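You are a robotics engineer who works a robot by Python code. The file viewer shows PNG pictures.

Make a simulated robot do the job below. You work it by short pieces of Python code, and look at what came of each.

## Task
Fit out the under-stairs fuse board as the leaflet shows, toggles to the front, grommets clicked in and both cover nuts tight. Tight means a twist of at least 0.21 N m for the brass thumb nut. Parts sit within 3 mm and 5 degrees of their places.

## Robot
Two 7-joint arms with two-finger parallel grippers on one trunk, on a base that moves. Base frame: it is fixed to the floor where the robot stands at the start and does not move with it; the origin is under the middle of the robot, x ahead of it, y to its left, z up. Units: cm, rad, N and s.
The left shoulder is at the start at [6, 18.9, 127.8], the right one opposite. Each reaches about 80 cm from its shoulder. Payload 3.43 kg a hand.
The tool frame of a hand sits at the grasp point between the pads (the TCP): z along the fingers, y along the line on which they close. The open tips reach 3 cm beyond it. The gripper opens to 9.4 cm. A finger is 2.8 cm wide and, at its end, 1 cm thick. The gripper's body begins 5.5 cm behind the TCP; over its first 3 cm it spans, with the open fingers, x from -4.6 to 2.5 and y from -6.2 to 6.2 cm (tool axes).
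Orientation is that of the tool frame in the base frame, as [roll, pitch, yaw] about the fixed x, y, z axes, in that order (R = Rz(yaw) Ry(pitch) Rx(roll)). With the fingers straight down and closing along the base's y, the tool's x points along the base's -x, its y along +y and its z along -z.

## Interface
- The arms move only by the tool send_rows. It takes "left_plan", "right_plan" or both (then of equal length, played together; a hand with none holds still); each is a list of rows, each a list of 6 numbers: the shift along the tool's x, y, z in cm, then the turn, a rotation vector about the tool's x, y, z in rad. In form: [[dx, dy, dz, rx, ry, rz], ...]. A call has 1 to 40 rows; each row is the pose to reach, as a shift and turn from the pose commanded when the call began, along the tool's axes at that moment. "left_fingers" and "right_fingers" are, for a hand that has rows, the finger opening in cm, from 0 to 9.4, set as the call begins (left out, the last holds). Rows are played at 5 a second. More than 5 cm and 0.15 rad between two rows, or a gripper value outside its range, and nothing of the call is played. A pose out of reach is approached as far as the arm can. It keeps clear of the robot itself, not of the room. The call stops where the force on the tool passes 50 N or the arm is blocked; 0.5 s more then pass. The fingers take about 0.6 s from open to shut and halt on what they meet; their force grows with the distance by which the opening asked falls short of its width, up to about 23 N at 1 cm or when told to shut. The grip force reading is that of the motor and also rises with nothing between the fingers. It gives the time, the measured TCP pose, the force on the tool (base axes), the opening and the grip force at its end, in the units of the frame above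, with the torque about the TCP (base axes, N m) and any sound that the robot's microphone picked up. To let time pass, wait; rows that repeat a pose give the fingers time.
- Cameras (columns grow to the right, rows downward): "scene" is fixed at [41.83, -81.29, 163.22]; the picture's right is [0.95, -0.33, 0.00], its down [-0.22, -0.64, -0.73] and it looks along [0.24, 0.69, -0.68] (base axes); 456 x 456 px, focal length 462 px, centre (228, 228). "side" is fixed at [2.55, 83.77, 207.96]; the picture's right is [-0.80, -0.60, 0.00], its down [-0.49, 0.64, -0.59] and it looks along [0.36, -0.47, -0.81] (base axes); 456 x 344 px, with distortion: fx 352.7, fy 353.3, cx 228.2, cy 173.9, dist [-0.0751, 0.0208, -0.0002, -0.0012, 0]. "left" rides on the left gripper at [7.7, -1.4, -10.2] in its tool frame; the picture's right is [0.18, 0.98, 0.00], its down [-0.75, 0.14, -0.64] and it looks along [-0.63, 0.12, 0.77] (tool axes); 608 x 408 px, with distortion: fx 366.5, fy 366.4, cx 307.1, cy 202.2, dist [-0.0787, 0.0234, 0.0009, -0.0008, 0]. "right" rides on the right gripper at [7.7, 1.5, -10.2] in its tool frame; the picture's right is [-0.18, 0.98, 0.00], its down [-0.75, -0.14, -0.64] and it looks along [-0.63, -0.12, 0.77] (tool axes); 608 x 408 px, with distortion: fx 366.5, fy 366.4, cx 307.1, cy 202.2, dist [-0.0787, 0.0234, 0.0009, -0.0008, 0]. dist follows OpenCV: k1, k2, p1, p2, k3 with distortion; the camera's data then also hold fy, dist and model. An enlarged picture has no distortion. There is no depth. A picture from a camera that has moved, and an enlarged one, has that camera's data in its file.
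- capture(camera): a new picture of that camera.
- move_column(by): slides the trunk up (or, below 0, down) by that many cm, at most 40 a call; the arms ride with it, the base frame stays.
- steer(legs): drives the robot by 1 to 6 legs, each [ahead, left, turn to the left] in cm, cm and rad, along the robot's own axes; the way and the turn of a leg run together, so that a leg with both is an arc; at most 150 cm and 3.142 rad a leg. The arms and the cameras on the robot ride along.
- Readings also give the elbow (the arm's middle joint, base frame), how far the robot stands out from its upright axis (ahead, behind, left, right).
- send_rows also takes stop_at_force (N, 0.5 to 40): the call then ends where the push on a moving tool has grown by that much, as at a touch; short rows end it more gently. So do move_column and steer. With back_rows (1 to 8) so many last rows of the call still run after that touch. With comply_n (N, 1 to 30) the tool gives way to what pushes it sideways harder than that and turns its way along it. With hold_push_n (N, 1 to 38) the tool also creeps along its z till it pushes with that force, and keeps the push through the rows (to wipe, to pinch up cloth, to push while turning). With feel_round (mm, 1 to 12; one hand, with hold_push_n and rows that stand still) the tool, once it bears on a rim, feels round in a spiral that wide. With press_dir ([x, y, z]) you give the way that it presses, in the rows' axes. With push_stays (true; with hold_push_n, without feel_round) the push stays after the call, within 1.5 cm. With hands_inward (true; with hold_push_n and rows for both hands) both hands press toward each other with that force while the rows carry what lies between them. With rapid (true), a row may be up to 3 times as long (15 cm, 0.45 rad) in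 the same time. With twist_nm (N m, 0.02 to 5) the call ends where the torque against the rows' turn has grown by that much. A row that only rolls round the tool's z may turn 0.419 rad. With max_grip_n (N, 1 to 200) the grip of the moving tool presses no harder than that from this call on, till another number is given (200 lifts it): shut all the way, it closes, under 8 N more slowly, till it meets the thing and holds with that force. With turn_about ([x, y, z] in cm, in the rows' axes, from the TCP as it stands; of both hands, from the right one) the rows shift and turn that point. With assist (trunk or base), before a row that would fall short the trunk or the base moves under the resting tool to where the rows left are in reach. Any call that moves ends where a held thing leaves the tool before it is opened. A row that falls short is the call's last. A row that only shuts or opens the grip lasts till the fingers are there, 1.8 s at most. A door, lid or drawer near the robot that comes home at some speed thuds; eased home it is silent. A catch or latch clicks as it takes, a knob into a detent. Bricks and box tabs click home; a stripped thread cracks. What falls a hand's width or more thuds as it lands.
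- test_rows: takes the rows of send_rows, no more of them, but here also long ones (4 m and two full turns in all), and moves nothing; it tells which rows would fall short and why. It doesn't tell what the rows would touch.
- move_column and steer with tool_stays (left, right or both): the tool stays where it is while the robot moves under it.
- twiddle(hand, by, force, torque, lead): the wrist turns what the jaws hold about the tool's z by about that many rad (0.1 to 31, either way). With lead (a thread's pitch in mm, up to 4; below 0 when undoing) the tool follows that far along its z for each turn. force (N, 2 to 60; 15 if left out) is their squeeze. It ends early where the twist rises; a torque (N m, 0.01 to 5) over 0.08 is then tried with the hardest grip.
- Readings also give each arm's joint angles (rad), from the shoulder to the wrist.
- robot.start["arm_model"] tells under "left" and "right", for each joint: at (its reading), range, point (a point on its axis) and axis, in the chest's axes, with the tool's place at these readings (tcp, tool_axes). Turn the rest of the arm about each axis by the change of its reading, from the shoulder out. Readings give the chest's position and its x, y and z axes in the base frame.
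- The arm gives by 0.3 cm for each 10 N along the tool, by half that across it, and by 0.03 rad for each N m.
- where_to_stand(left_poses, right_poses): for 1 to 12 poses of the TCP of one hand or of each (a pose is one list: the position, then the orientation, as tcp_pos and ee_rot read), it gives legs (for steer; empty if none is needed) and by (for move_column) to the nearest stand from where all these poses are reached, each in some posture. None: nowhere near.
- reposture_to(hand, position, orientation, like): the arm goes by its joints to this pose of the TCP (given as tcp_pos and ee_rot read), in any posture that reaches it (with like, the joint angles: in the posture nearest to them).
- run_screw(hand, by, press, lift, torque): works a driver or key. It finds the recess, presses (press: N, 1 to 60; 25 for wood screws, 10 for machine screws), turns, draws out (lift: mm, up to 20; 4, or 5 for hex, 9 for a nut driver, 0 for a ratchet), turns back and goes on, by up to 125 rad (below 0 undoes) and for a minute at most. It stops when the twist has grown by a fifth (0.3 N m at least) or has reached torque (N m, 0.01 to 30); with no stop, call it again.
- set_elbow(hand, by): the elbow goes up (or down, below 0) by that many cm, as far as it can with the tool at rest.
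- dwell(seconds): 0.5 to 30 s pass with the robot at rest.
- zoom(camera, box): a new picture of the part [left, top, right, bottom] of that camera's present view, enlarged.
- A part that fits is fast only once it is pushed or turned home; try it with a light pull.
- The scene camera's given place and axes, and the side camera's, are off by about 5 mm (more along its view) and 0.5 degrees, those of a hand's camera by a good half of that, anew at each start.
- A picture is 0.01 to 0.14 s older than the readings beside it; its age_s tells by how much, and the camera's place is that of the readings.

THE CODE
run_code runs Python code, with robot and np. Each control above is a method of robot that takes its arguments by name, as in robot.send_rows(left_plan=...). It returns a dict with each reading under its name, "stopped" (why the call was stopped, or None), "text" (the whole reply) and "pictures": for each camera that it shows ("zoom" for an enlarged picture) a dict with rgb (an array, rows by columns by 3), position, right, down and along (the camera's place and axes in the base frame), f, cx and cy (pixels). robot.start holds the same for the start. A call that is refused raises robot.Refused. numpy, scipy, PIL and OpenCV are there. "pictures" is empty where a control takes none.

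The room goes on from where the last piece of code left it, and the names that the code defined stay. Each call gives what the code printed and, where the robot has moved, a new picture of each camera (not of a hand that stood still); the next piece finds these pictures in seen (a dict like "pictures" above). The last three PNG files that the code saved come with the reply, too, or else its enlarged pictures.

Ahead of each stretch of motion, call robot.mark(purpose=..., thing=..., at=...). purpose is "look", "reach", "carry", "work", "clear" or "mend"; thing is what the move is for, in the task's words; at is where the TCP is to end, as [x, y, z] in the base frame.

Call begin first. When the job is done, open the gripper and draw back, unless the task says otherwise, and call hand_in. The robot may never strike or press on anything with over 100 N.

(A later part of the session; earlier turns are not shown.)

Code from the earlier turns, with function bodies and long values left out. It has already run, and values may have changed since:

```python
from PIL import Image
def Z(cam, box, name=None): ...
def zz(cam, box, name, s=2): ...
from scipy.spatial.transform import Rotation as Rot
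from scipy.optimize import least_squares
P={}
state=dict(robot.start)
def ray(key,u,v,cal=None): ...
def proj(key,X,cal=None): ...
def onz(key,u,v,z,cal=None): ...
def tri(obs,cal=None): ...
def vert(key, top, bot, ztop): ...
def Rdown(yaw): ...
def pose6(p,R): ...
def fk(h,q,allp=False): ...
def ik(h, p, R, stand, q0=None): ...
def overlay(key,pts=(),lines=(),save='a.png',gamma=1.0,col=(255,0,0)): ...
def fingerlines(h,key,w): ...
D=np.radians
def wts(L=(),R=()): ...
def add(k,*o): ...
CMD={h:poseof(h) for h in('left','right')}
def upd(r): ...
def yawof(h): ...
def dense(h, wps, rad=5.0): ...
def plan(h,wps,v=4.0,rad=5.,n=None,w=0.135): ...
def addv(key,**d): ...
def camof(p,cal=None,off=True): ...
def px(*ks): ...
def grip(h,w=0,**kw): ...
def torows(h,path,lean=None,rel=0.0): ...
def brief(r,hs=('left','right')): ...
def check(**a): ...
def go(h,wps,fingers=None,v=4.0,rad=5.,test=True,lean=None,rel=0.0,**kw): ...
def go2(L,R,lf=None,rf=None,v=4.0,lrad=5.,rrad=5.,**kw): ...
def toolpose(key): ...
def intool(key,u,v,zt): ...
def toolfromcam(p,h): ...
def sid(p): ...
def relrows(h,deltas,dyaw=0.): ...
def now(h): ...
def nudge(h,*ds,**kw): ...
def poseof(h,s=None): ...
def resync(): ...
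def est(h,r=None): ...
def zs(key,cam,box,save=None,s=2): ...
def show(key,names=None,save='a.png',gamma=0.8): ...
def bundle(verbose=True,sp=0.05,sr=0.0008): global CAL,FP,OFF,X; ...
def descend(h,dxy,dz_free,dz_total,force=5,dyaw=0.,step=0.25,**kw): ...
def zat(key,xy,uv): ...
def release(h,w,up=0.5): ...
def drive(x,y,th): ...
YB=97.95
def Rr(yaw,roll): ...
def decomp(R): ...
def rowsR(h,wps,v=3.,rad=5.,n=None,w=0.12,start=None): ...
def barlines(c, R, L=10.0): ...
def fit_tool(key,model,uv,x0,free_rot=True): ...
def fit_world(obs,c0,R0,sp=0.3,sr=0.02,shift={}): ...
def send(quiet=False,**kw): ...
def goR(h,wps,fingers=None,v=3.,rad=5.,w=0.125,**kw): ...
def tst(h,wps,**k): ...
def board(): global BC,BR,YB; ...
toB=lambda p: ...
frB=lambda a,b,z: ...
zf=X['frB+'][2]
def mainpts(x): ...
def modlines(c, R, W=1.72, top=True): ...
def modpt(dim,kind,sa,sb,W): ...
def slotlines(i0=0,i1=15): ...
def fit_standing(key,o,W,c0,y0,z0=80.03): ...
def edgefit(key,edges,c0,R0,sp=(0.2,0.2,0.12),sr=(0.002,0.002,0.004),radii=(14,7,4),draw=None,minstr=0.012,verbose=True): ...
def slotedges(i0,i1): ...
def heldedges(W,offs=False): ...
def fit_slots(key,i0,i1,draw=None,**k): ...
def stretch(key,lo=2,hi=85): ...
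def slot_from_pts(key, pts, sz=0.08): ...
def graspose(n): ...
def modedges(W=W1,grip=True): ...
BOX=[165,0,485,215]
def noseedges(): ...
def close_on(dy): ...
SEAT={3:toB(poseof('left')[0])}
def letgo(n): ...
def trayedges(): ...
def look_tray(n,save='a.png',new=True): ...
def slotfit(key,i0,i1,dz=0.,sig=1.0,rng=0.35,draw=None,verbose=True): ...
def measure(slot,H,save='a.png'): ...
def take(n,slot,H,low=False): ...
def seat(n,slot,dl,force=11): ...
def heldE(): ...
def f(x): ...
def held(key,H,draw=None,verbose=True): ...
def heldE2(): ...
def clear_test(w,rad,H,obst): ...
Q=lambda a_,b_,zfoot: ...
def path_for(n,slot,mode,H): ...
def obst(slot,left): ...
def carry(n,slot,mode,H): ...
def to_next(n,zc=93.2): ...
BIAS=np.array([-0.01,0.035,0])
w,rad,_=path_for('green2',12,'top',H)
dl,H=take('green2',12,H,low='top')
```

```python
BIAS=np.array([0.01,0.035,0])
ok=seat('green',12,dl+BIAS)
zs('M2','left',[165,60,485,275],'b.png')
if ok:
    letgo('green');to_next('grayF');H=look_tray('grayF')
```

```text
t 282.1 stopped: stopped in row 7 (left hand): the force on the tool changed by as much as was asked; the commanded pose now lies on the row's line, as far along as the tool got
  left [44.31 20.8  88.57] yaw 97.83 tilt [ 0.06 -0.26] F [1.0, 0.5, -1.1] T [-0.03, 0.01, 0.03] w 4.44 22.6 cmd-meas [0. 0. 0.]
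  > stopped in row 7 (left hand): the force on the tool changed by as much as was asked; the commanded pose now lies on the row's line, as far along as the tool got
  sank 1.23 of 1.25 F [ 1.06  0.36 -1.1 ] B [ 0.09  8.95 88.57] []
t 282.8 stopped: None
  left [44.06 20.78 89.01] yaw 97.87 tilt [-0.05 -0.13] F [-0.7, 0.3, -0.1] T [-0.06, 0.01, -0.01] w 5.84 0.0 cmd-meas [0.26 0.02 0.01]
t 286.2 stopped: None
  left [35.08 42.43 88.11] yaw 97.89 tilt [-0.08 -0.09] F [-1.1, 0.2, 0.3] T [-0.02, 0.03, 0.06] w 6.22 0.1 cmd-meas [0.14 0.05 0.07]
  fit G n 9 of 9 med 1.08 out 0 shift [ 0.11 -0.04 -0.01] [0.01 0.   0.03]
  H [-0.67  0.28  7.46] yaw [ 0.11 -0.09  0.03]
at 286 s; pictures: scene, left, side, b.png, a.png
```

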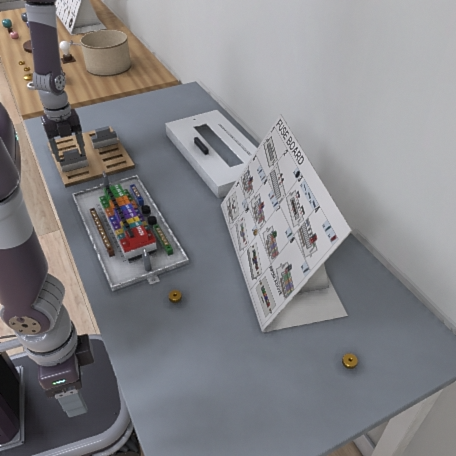

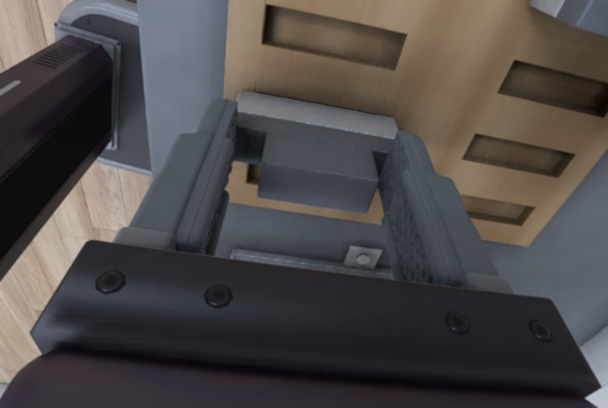

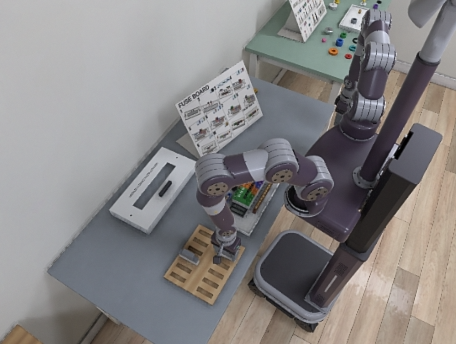

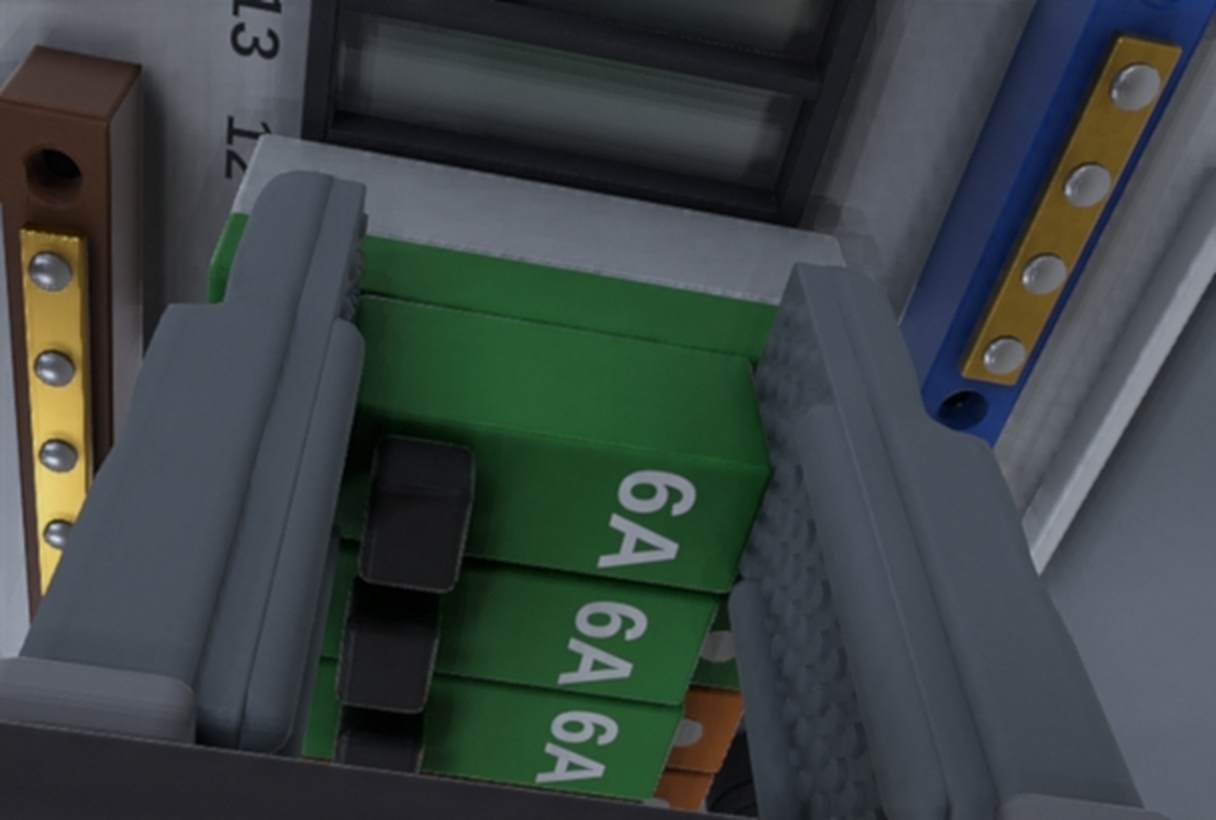

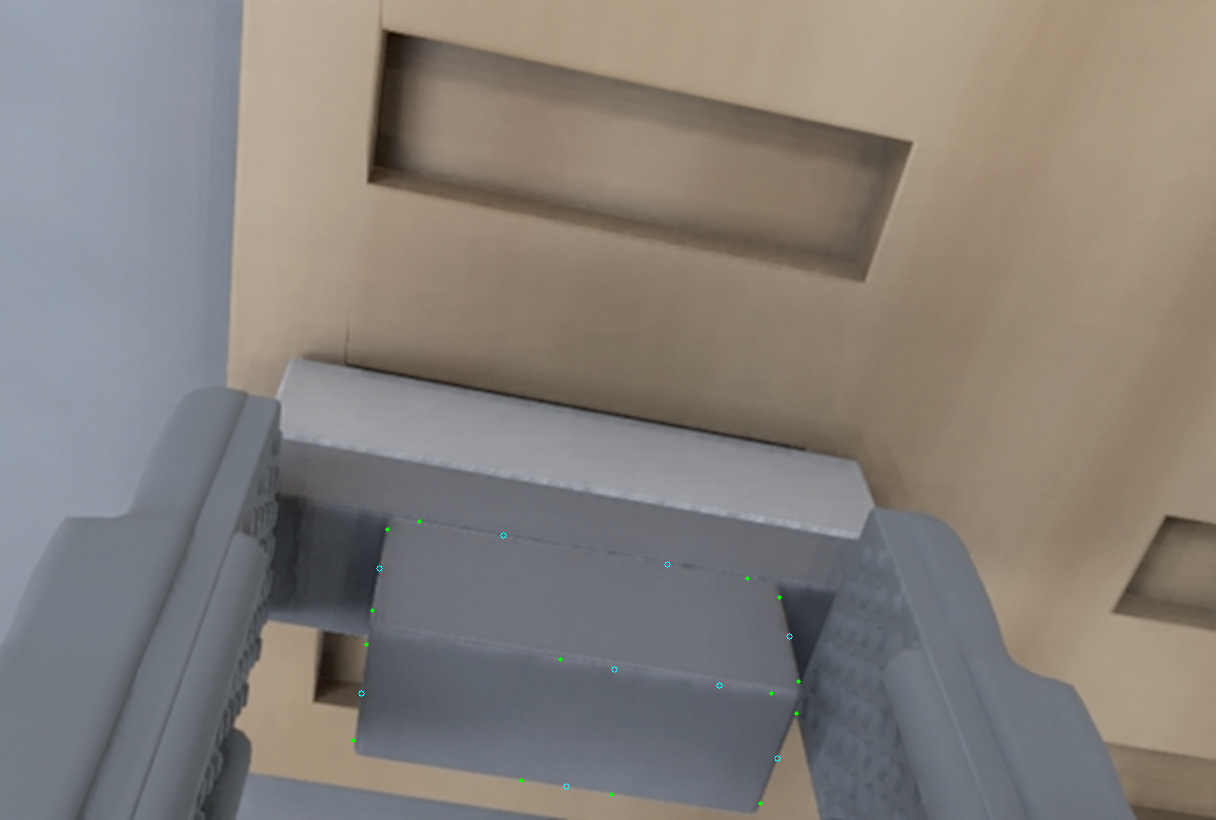

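```python
H=np.array([-0.67,0.33,7.45]);w,rad,_=path_for('grayF',13,'side',H);clear_test(w,rad,H,obst(13,['grayB']))
dl,H=take('grayF',13,H,low='side')
```

```text
stud 1.67; prev 0.47; barB 0.6; barF 0.78; grayB 7.23; t 287.2 stopped: None
  left [35.3  42.42 88.2 ] yaw 97.92 tilt [-0.16 -0.24] F [-0.8, 0.1, 1.9] T [0.0, 0.0, 0.0] w 4.41 23.0 cmd-meas [ 0.15  0.09 -0.02]
t 291.4 stopped: None
  left [43.76 22.73 89.81] yaw 98.01 tilt [ 0.23 -0.03] F [0.5, 0.6, -0.3] T [0.0, 0.01, -0.01] w 4.41 23.1 cmd-meas [ 0.11  0.01 -0.06]
  fit M n 13 of 13 med 0.35 out 0 shift [-0.04  0.03 -0.03] [ 0.58  0.13 -0.01]
  slots M off(a,b) [0.16 0.  ] dz 0.22 parts [18.1 23.7 27.2]
  h [-0.64  0.    7.48] rot [ 0.52 -0.2   0.  ] delta [ 0.21 -0.35 -0.68] cmdB [-0.09 10.92 89.75]
at 291 s; pictures: scene, left, side, a.png
```

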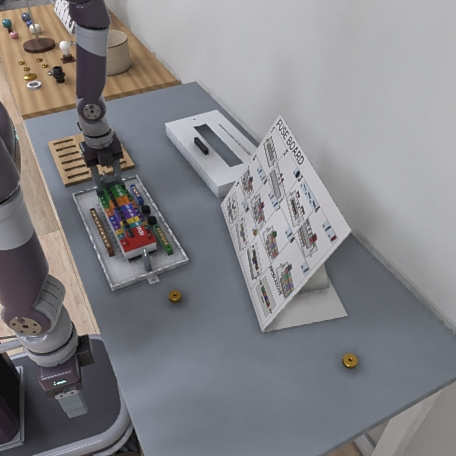

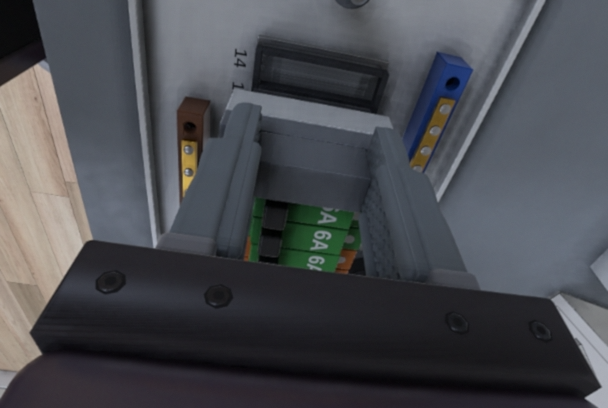

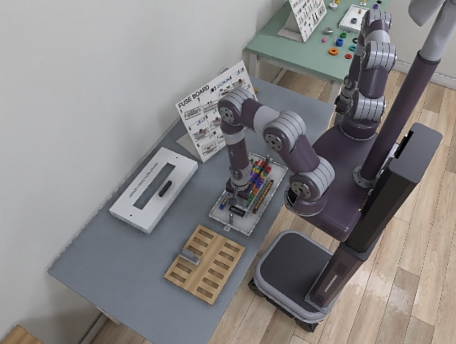

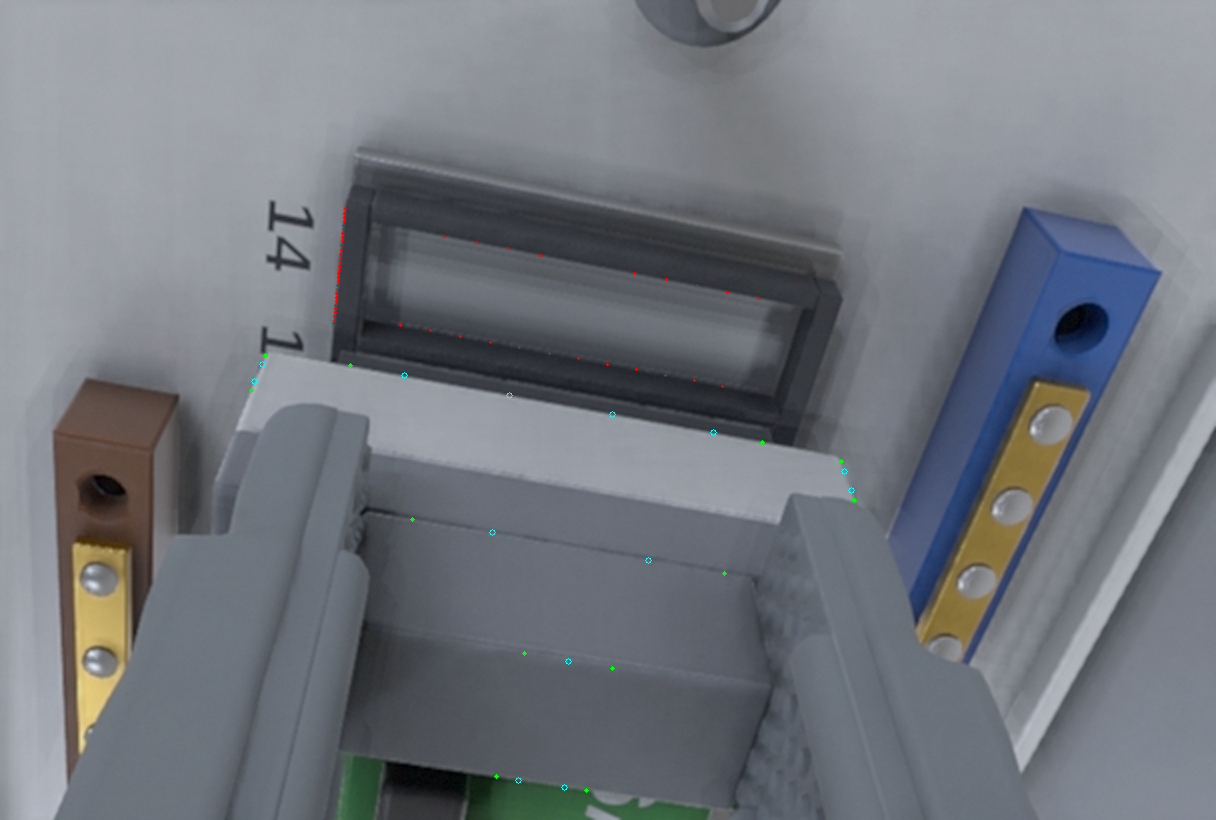

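```python
BIAS=np.array([0.0,0.035,0])
ok=seat('grey blank',13,dl+BIAS)
zs('M2','left',[165,60,485,275],'b.png')
if ok:
    letgo('grey blank');to_next('grayB');H=look_tray('grayB')
```

```text
t 293.4 stopped: stopped in row 7 (left hand): the force on the tool changed by as much as was asked; the commanded pose now lies on the row's line, as far along as the tool got
  left [44.03 22.43 88.5 ] yaw 98.04 tilt [-0.02 -0.09] F [-0.9, 0.0, 2.1] T [-0.01, -0.02, -0.04] w 4.41 23.1 cmd-meas [0. 0. 0.]
  > stopped in row 7 (left hand): the force on the tool changed by as much as was asked; the commanded pose now lies on the row's line, as far along as the tool got
  sank 1.23 of 1.24 F [-0.89  0.12  2.1 ] B [ 0.03 10.6  88.5 ] []
t 294.3 stopped: None
  left [44.12 22.46 88.91] yaw 98.14 tilt [-0.02 -0.02] F [-0.7, 1.2, -0.4] T [-0.01, 0.02, -0.02] w 5.79 0.0 cmd-meas [-0.09 -0.02  0.04]
t 297.6 stopped: None
  left [45.64 52.16 88.2 ] yaw 98.07 tilt [-0.16 -0.05] F [-0.4, -0.5, 0.3] T [0.02, 0.0, -0.03] w 6.2 0.0 cmd-meas [ 0.04 -0.07  0.01]
  fit G n 9 of 9 med 0.22 out 1 shift [-0.03  0.03  0.06] [-0.    0.    1.58]
  H [-0.79  0.03  7.52] yaw [-0.01 -0.12  1.51]
at 298 s; pictures: scene, left, side, b.png, a.png
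```

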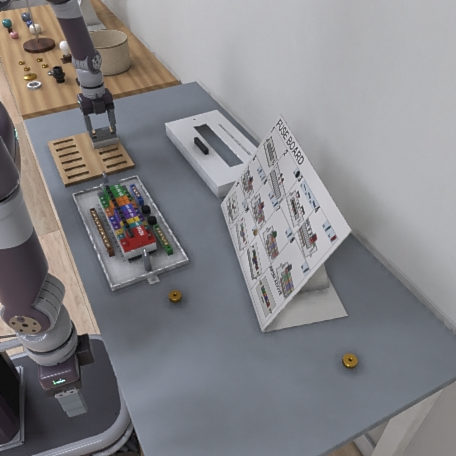

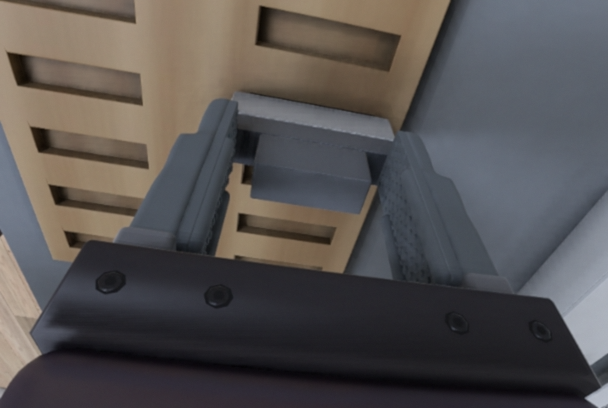

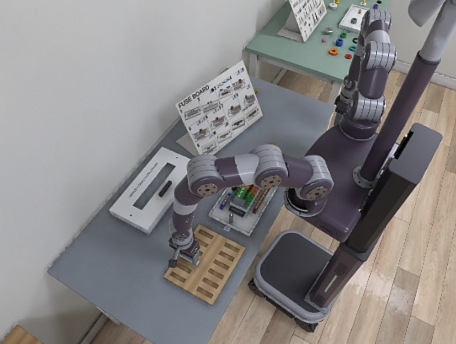

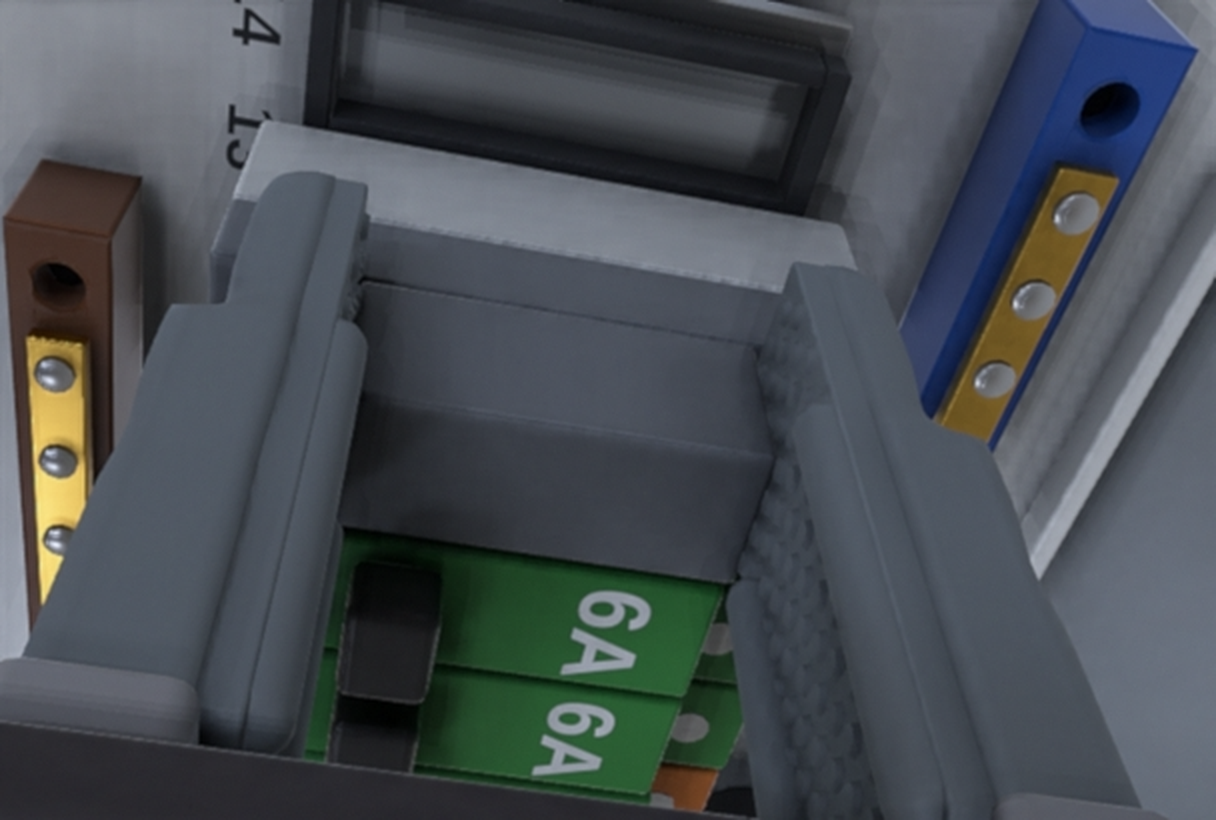

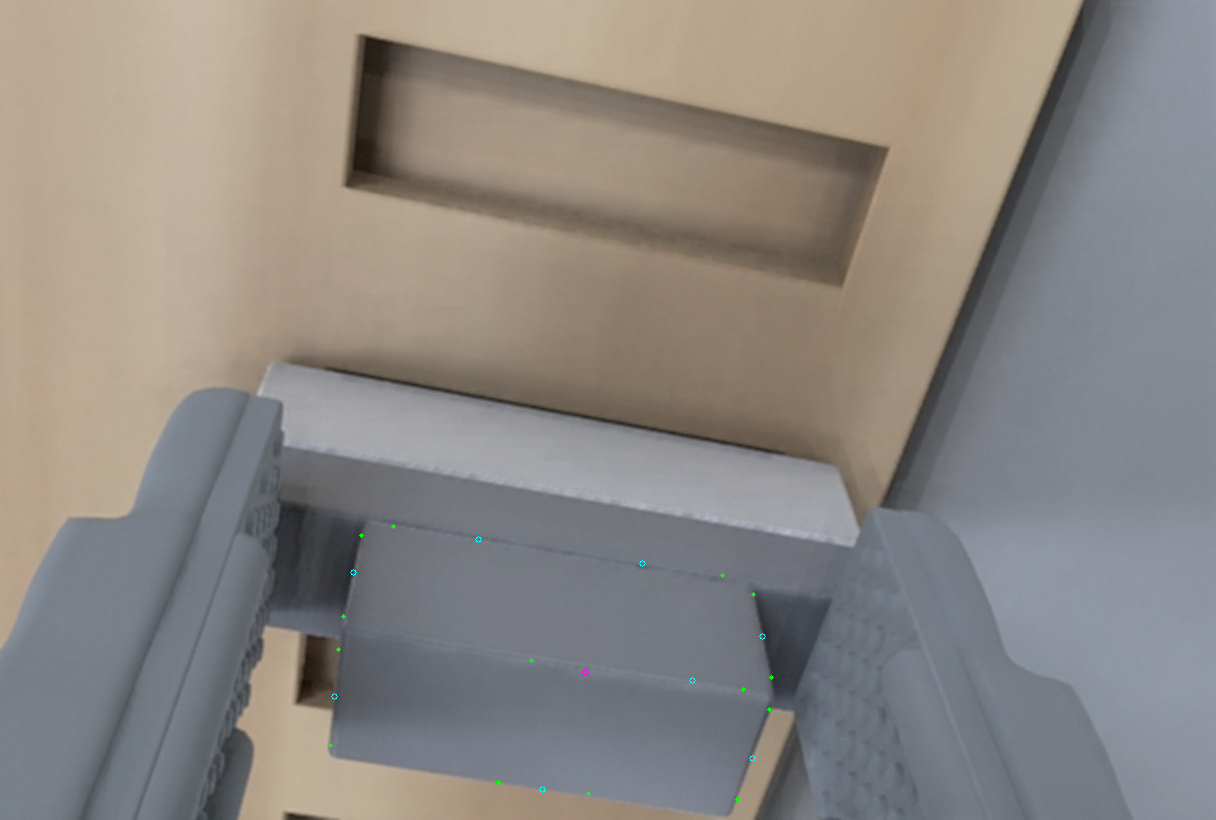

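```python
P['M13']=P['M'];off13=np.array([0.16,0.0,0.22])
H=np.array([-0.79,0.03,7.5]);w,rad,_=path_for('grayB',14,'side',H);clear_test(w,rad,H,obst(14,[]))
robot.mark(purpose='reach',thing='grey blank module',at=[float(v) for v in graspose('grayB')])
close_on(0);r=carry('grayB',14,'side',np.array([-0.79,0,7.5]))
zs('M','left',BOX);im=overlay('M',save=None,gamma=0.7);c,R,h=held('M',H,draw=im);Image.fromarray(im).save('a.png');print(h,toB(c))
overlay('M13',save='b.png',gamma=0.7);
```

```text
stud 1.69; prev 0.47; barB 0.6; barF 1.6; t 298.9 stopped: None
  left [45.69 52.1  88.19] yaw 98.04 tilt [-0.28 -0.12] F [-0.1, -0.1, 0.3] T [0.02, 0.03, -0.03] w 4.4 23.1 cmd-meas [-0.01 -0.01  0.02]
  > left_mean force: [-0.04, -0.04, 0.04]
  > right_mean force: [0.17, -0.02, 0.0]
t 303.4 stopped: None
  left [43.72 24.61 89.8 ] yaw 98.01 tilt [ 0.08 -0.06] F [-0.1, 1.3, -0.3] T [-0.03, -0.01, 0.03] w 4.4 23.2 cmd-meas [-0.02  0.02 -0.02]
  fit M n 13 of 13 med 0.07 out 1 shift [-0.04 -0.02  0.02] [ 0.43  0.02 -0.06]
[-0.8  -0.01  7.48] [ 0.07 11.97 82.3 ]
at 303 s; pictures: scene, left, side, a.png, b.png
```

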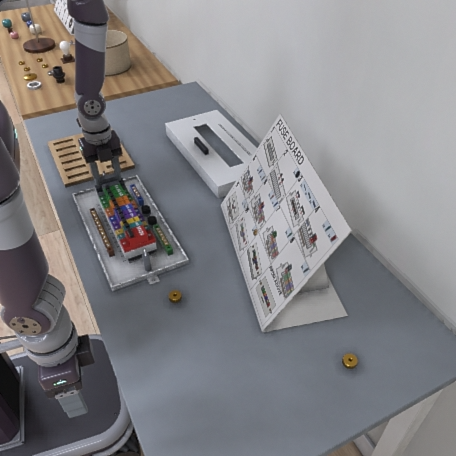

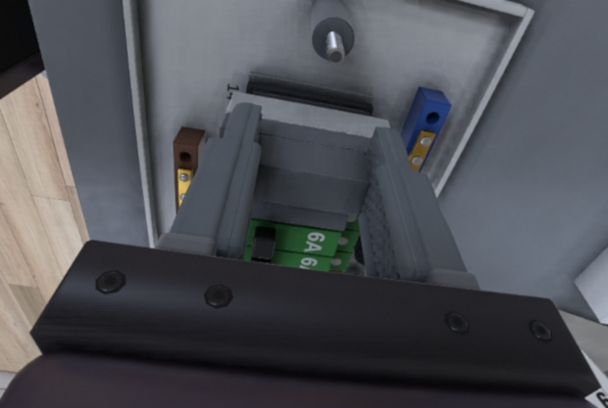

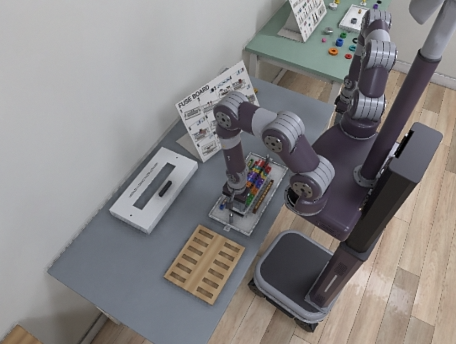

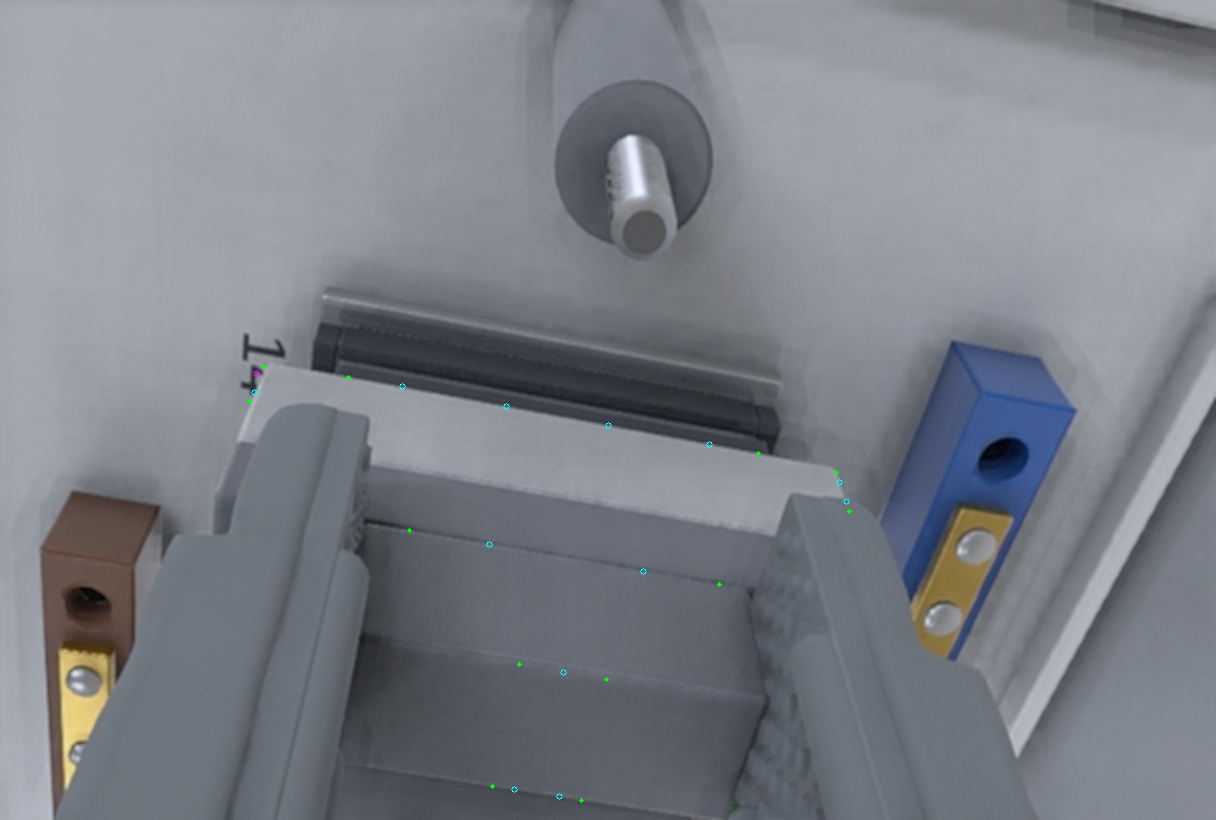

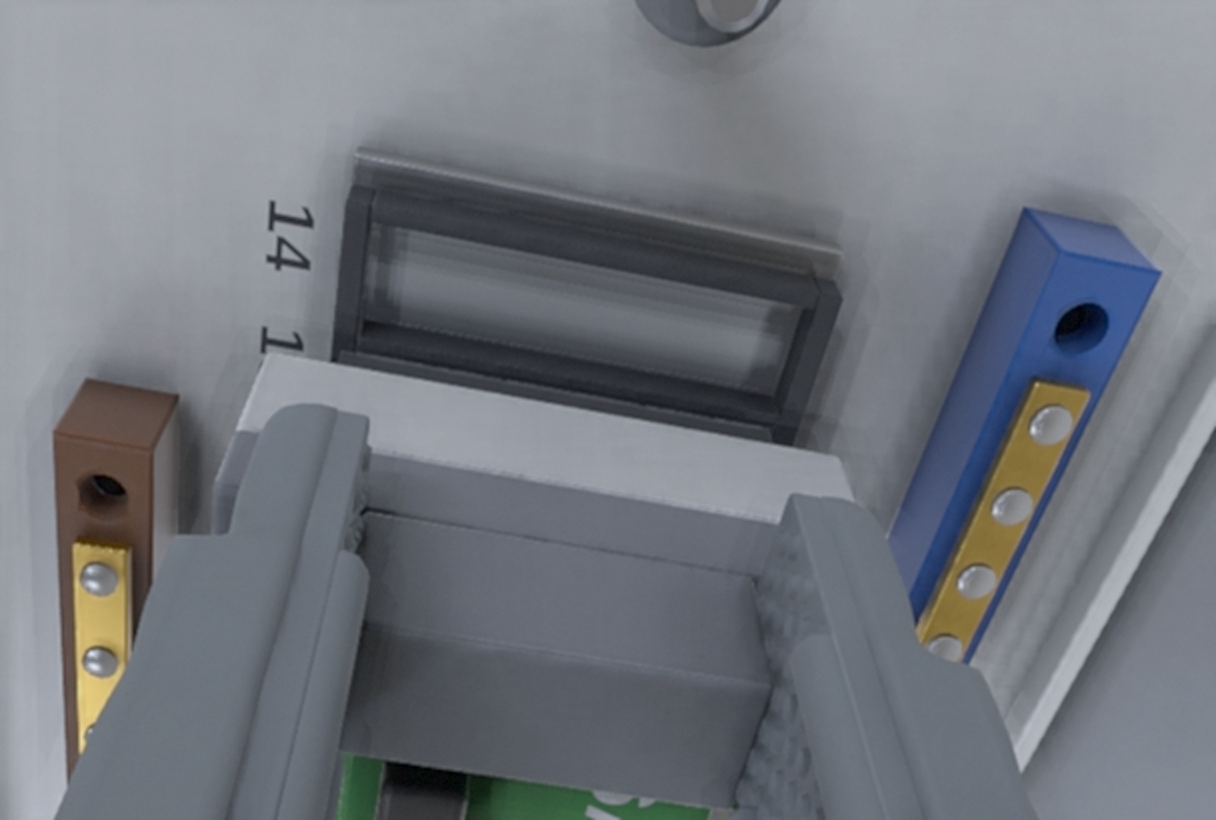

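```python
cor=[((356,151),(324,289),80.85),((840,250),(781,381),80.85),((1025,208),(953,341),80.58),((1059,251),(981,391),82.7),((1160,271),(1076,409),82.7),((54,432),(42,549),82.7),((153,451),(137,567),82.7),((87,379),(74,492),80.58),((178,394),(160,507),80.58)]
dz=toolpose('M')[0][2]-P['M']['cmd'][0][2]+0.07;print(dz)
Wp=np.array([onz('M13',*u,z+off13[2])-BR@off13 for u,v,z in cor]);V=np.array([v for u,v,z in cor])
for sz in(0.001,0.1):
    s=least_squares(lambda x:np.r_[(proj('M',Wp+BR@x)-V).ravel()/1.5,(x[2]-dz)/sz],[0,0,dz]);print(s.x,np.abs(s.fun).max(),'delta',np.array([0,11.7,zf])+s.x-toB(c))
dl=np.array([0,11.7,zf])+s.x-toB(c)
print('stud tip',toB(onz('M',645,232,87.4+s.x[2]))-s.x,'standoff',toB(onz('M',634,162,85.4+s.x[2]))-s.x, np.linalg.norm(onz('M',556,162,85.4+s.x[2])-onz('M',713,162,85.4+s.x[2])),np.linalg.norm(onz('M',610,225,87.2+s.x[2])-onz('M',679,228,87.2+s.x[2])),np.linalg.norm(onz('M',623,230,87.4+s.x[2])-onz('M',666,232,87.4+s.x[2])))
```

```text
0.07900102085660138
[ 0.05 -0.08  0.08] 2.115033126272389 delta [-0.01 -0.34 -0.71]
[ 0.05 -0.06  0.14] 1.8159798231916209 delta [-0.02 -0.32 -0.65]
stud tip [-0.02 16.8  87.4 ] standoff [-0.02 16.83 85.4 ] 1.5833539025461116 0.6285413871713232 0.3863615217010717
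at 303 s; pictures: none, as the robot has not moved
```

```python
ok=seat('grey blank',14,np.array([-0.01,-0.29,-0.68]))
zs('M2','left',[165,0,485,275],'b.png');zs('SL','side',[176,60,266,165],'a.png');zs('SC','side',[105,140,205,240],'c.png')
print(SEAT)
```

```text
t 305.3 stopped: stopped in row 7 (left hand): the force on the tool changed by as much as was asked; the commanded pose now lies on the row's line, as far along as the tool got
  left [43.82 24.34 88.51] yaw 98.03 tilt [ 0.04 -0.  ] F [-0.9, 1.1, -0.1] T [0.02, 0.03, 0.0] w 4.4 23.1 cmd-meas [0. 0. 0.]
  > stopped in row 7 (left hand): the force on the tool changed by as much as was asked; the commanded pose now lies on the row's line, as far along as the tool got
  sank 1.26 of 1.24 F [-0.74  1.21 -0.1 ] B [ 0.08 12.52 88.51] []
{3: array([-0.04, -7.47, 88.59]), 4: array([-0.05, -5.57, 88.57]), 5: array([ 0.  , -3.74, 88.91]), 6: array([ 0.1 , -2.03, 88.51]), 7: array([ 0.07, -0.09, 88.61]), 8: array([ 0.01,  1.52, 88.5 ]), 9: array([ 0.08,  3.43, 88.45]), 10: array([ 0.11,  5.25, 88.7 ]), 11: array([-0.08,  6.88, 88.45]), 12: array([ 0.09,  8.95, 88.57]), 13: array([ 0.03, 10.6 , 88.5 ]), 14: array([ 0.08, 12.52, 88.51])}
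at 305 s; pictures: scene, left, side, b.png, a.png, c.png
```

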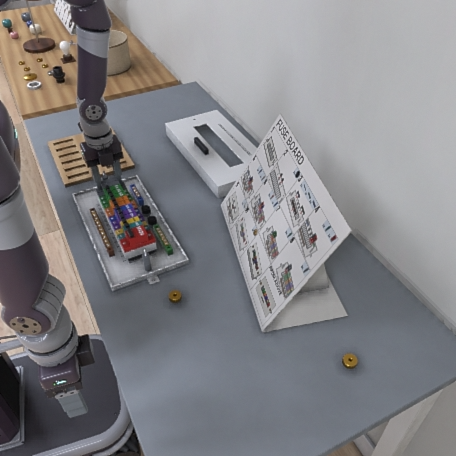

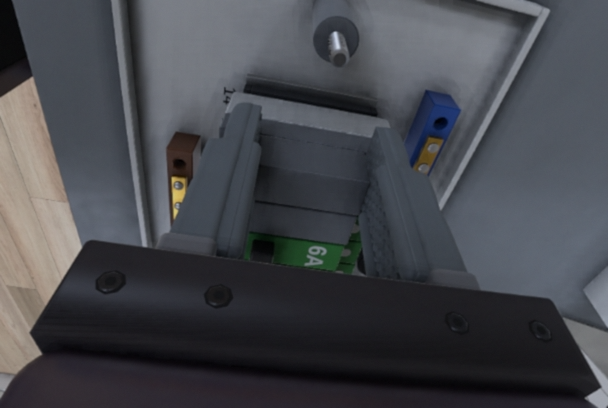

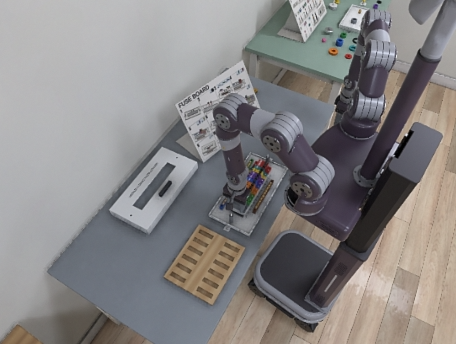

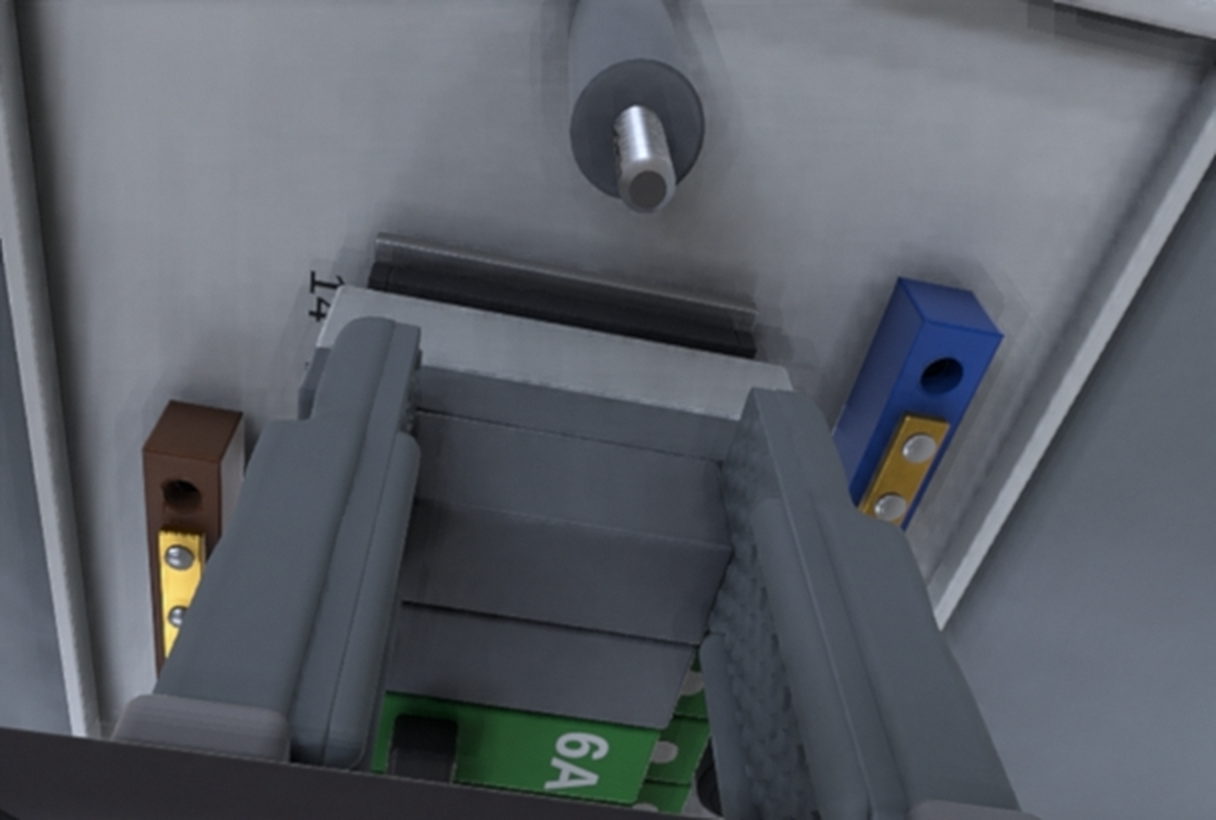

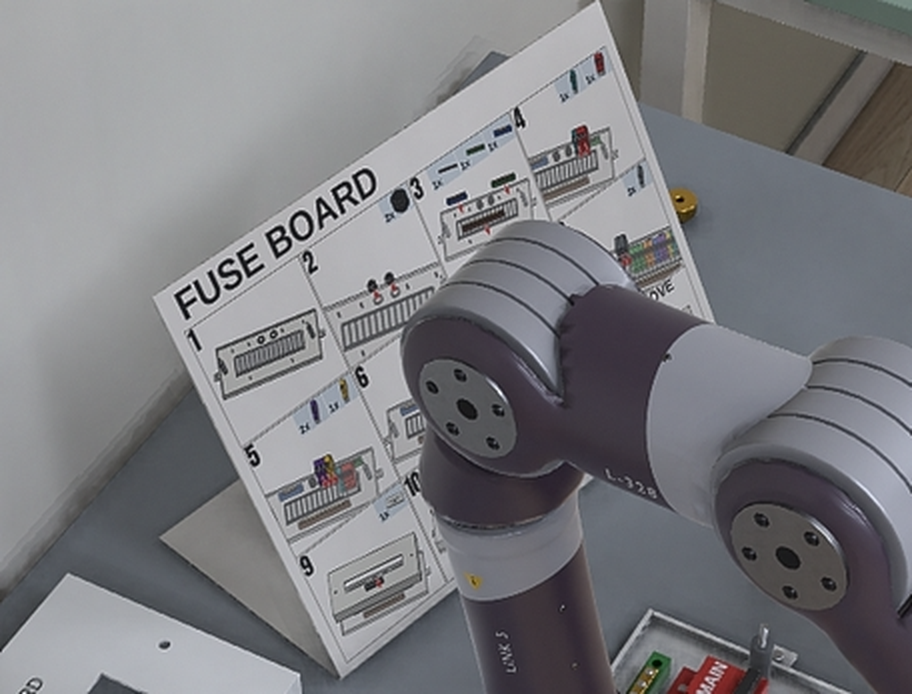

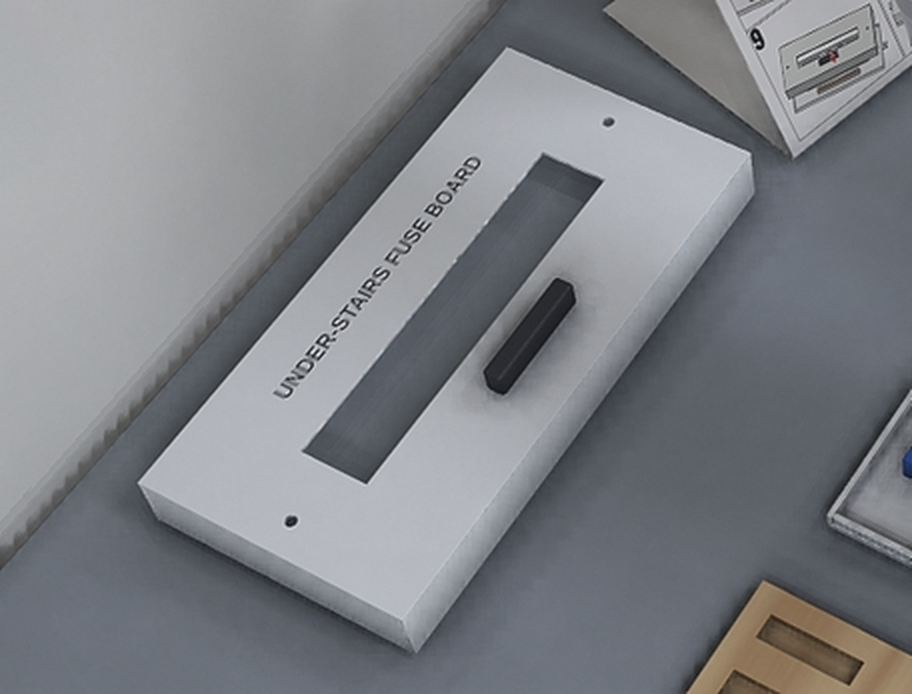

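```python
obsC={'C':{'F+':(46,194),'B+':(472,82),'F-':(483,716),'H+':(286,160),'wF+':(274,222),'wB+':(385,193),'wB-':(697,521),'wF-':(581,558),'htF+':(280,312),'htB+':(308,304),'htF-':(371,418),'htB-':(403,408),'hbF-':(372,458),'hbB-':(404,449),'hbF+':(282,357),'bF-':(485,815),'bF+':(54,287)},
'SC':{'B-':(507,47),'F-':(752,153),'F+':(403,620),'B+':(138,483),'H-':(608,121),'H+':(291,521),'wB-':(541,153),'wF-':(603,180),'wF+':(367,483),'wB+':(302,451),'htB+':(483,371),'htB-':(556,277),'htF-':(574,286),'hbF-':(577,303),'hbF+':(503,395),'hbB+':(487,388),'bF+':(415,653),'bF-':(754,191),'bB+':(156,518)}}
def cvpt(k,g):
    # g: LA,LB,wa,wb,wa0,ha,hw,hl,hh,hb0,skirt,holeb ; origin: middle of the top face
    LA,LB,wa,wb,wa0,ha,hw,hl,hh,hb0,sk,ho=g;sb=1 if k[-1]=='+' else -1;sa=1 if k[-2]=='B' else -1
    if k[0]=='H': return np.array([0,sb*ho,0])
    if k[0]=='w': return np.array([wa0+sa*wa,sb*wb,0])
    if k[0]=='h': return np.array([ha+sa*hw,hb0+sb*hl,hh if k[1]=='t' else 0])
    if k[0]=='b': return np.array([sa*LA,sb*LB,-sk])
    return np.array([sa*LA,sb*LB,0])
def Rz_(deg): return Rot.from_euler('z',deg-90,degrees=True).as_matrix()
def f(x):
    c=x[:3];R=Rz_(x[3]);g=x[4:16];r=[]
    for j,(key,o) in enumerate(obsC.items()):
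        for k,uv in o.items(): r.append((proj(key,c+R@cvpt(k,g))-uv-x[16+2*j:18+2*j])/1.5)
    return np.r_[np.concatenate(r),x[16:]/2.5,(x[2]-g[10]-80.03)/0.05]
s=least_squares(f,np.r_[78.4,35.8,84.3,99.1,9.5,19,2.35,12.8,0,-4.3,0.6,3.5,2,0,4.25,16.8,0,0,0,0],loss='soft_l1');print(s.x,np.abs(s.fun).max())
CVc,CVy,CVg=s.x[:3],s.x[3],s.x[4:16]
hp=CVc+Rz_(CVy)@np.array([CVg[5],CVg[9],CVg[8]]);print('handle top',hp,'place',frB(CVg[5],CVg[9],85.7+CVg[8]))
print({k:state[k] for k in state if 'robot' in k or 'chest' in k or 'stands' in k})
```

```text
[78.29 35.74 84.26 98.95  9.47 19.01  2.36 12.67 -0.04 -5.53  0.62  3.88  1.85  0.02  4.23 16.83  0.61  0.35  0.12  1.13] 1.7716231370789153
handle top [72.83 34.9  86.11] place [40.   11.18 87.55]
{'robot x, y, heading': [12.52, 5.02, -0.011], 'stands out': [39.8, 25.9, 30.0, 48.9], 'chest position': [12.49, 4.79, 126.76], 'chest axes': [[0.9999, -0.0101, -0.0011], [0.0101, 0.9999, 0.0007], [0.0011, -0.0007, 1.0]]}
at 305 s; pictures: none, as the robot has not moved
```

```python
def P6(x,y,z,yaw): return [float(x),float(y),float(z)]+[float(v) for v in Rot.from_matrix(Rdown(D(yaw))).as_euler('xyz')]
pl=frB(-5.53,0,88.9)
r=robot.where_to_stand(left_poses=[P6(72.83,34.9,87.4,99),P6(72.83,34.9,96,99),P6(*pl,98),P6(pl[0],pl[1],96,98)]);print(r['text'][:400])
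r=robot.where_to_stand(left_poses=[P6(72.83,34.9,87.4,99),P6(72.83,34.9,96,99),P6(*pl,98),P6(pl[0],pl[1],96,98),P6(51.7,-15.35,84,98),P6(47.75,-4.73,90,98)],right_poses=[P6(80.16,-42.22,83.5,180),P6(80.16,-42.22,88,180),P6(43.15,28.55,89,180)]);print(r['text'][:400])
t=CMD['left'][0]
tst('left',[(t[0],t[1],95,YB),(72.83,34.9,95,99),(72.83,34.9,87.4,99)]);
rows,_=rowsR('left',[(t[0],t[1],95,YB,0),(72.83,34.9,95,99,0),(72.83,34.9,87.4,99,0)]);print(robot.test_rows(left_plan=rows)['text'][:900])
print(state['left_joints'] if 'left_joints' in state else list(state.keys()))
```

```text
legs: [[7.5, 22.5, 0.0], [0.0, 0.0, -0.262]]
by: 0.0
legs: None
by: None
17 every row is in reach
every row is in reach
['stopped', 'text', 'time', 'left_tcp_pos', 'left_ee_rot', 'left_contact_force', 'left_wrist_torque', 'left_width', 'left_finger_force', 'left_joint angles', 'left_elbow', 'right_tcp_pos', 'right_ee_rot', 'right_contact_force', 'right_wrist_torque', 'right_width', 'right_finger_force', 'right_joint angles', 'right_elbow', 'trunk travel left (down, up)', 'robot x, y, heading', 'stands out', 'chest position', 'chest axes', 'pictures', 'arm_model', "left joints allow a turn about the tool's z of", 'left_mean force', 'right_mean force', "right joints allow a turn about the tool's z of", 'heard', 'stopped in row 11 (left hand)', 'stopped in row 9 (right hand)', 'stopped in row 10 (right hand)', 'stopped in row 8 (right hand)', 'stopped in row 7 (right hand)', 'stopped in row 10 (left hand)', 'stopped in row 6 (right hand)', 'stopped in row 6 (left hand)', 'stopped in row 7 (left hand)']
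at 305 s; pictures: scene, side
```

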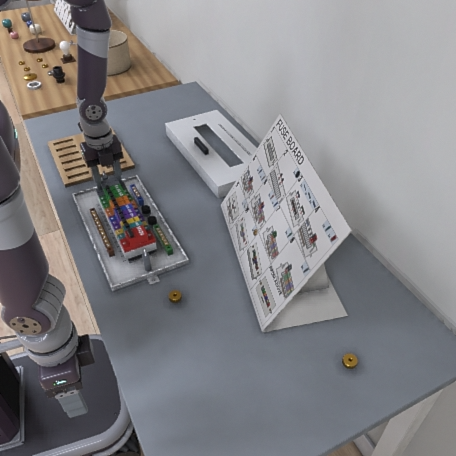

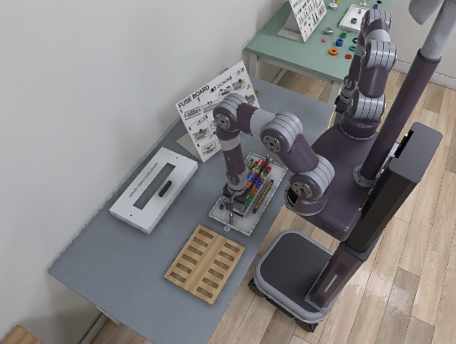

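```python
for dx in(0.5,1,1.5,2,3):
    print(dx,end=' ');tst('left',[(t[0],t[1],95,YB),(72.83+dx,34.9+dx*0.2,95,99),(72.83+dx,34.9+dx*0.2,87.4,99)])
rows,_=rowsR('left',[(t[0],t[1],95,YB,0),(72.83,34.9,95,99,0),(72.83,34.9,87.4,99,0),(72.83,34.9,90,99,0),(62,34,90,99,0),(58,24,97,98,0),(pl[0],pl[1],97,98,0),(pl[0],pl[1],88.7,98,0)],v=4.5,rad=0.5);print(len(rows),robot.test_rows(left_plan=rows)['text'][:600])
print(state['left_joint angles'],state['left_elbow'],[ (j['range']) for j in robot.start['arm_model']['left']['joints']] if 'joints' in robot.start['arm_model']['left'] else robot.start['arm_model']['left'].keys())
print({k:toB(X[k]) for k in X if k.startswith(('lf','leaf','L'))})
for q in[(71.7,11.8,80),(67,-29.5,80),(86.3,10.1,106.5)]: print(toB(np.array(q)))
print(toB(CVc))
```

```text
0.5 18 every row is in reach
1 18 left hand would fall short: row 16, 17, 18 (row 16: joint 6 at its end (1 is at the shoulder); short by 1.2 cm and 0.0 rad; the last pose is in reach with the t
1.5 18 left hand would fall short: row 15, 16, 17, 18 (row 15: joint 6 at its end (1 is at the shoulder); short by 0.8 cm and 0.0 rad; no clear posture reaches the las
2 18 left hand would fall short: row 15, 16, 17, 18 (row 15: joint 6 at its end (1 is at the shoulder); short by 1.7 cm and 0.0 rad; no clear posture reaches the las
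3 18 left hand would fall short: row 14, 15, 16, 17, 18 (row 14: joint 6 at its end (1 is at the shoulder); short by 0.4 cm and 0.0 rad; no clear posture reaches the
26 every row is in reach
[0.04, 0.803, 0.648, 1.911, -0.002, -0.222, -1.461] [46.02, 24.39, 136.12] dict_keys(['at', 'range', 'point', 'axis', 'slides', 'tcp', 'tool_axes'])
{}
[25.96 -3.77 80.  ]
[ 15.57 -44.02  80.  ]
[ 40.18  -7.48 106.5 ]
[35.81 19.02 84.26]
at 305 s; pictures: scene, side
```

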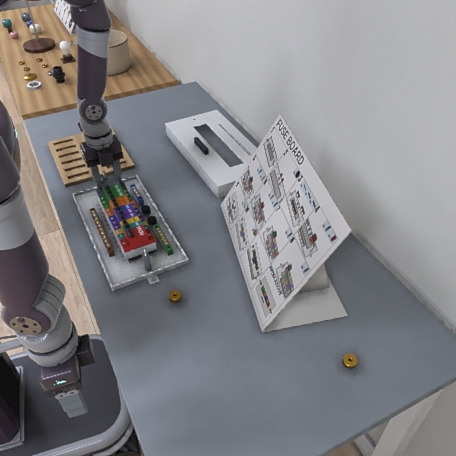

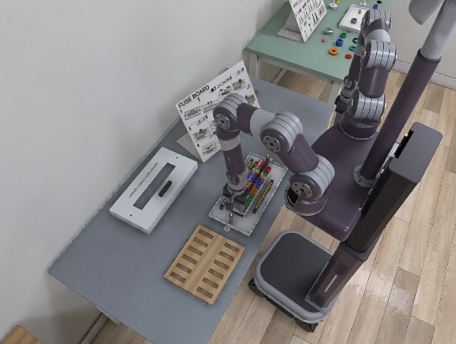

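```python
letgo('grey blank')
t=CMD['left'][0]
robot.mark(purpose='reach',thing='cover',at=[72.83,34.9,87.45])
r=goR('left',[(t[0],t[1],95,YB),(72.7,34.9,95,98.95)],fingers=4.0,v=3.4,rad=[2.5])
zs('K1','left',[0,0,608,408],'a.png');zs('K2','left',[200,0,520,280],'b.png');zs('S','scene',[70,170,190,290],'c.png')
```

```text
t 306.0 stopped: None
  left [43.77 24.4  89.13] yaw 98.04 tilt [0.04 0.03] F [0.1, 0.3, 0.6] T [-0.02, -0.01, 0.03] w 5.81 0.1 cmd-meas [ 0.04 -0.06 -0.16]
t 309.1 stopped: None
  left [72.52 35.08 95.1 ] yaw 98.87 tilt [-0.24  0.21] F [0.3, 0.4, -0.4] T [-0.01, -0.03, 0.0] w 4.44 10.1 cmd-meas [ 0.11 -0.12 -0.07]
at 309 s; pictures: scene, left, side, a.png, b.png, c.png
```

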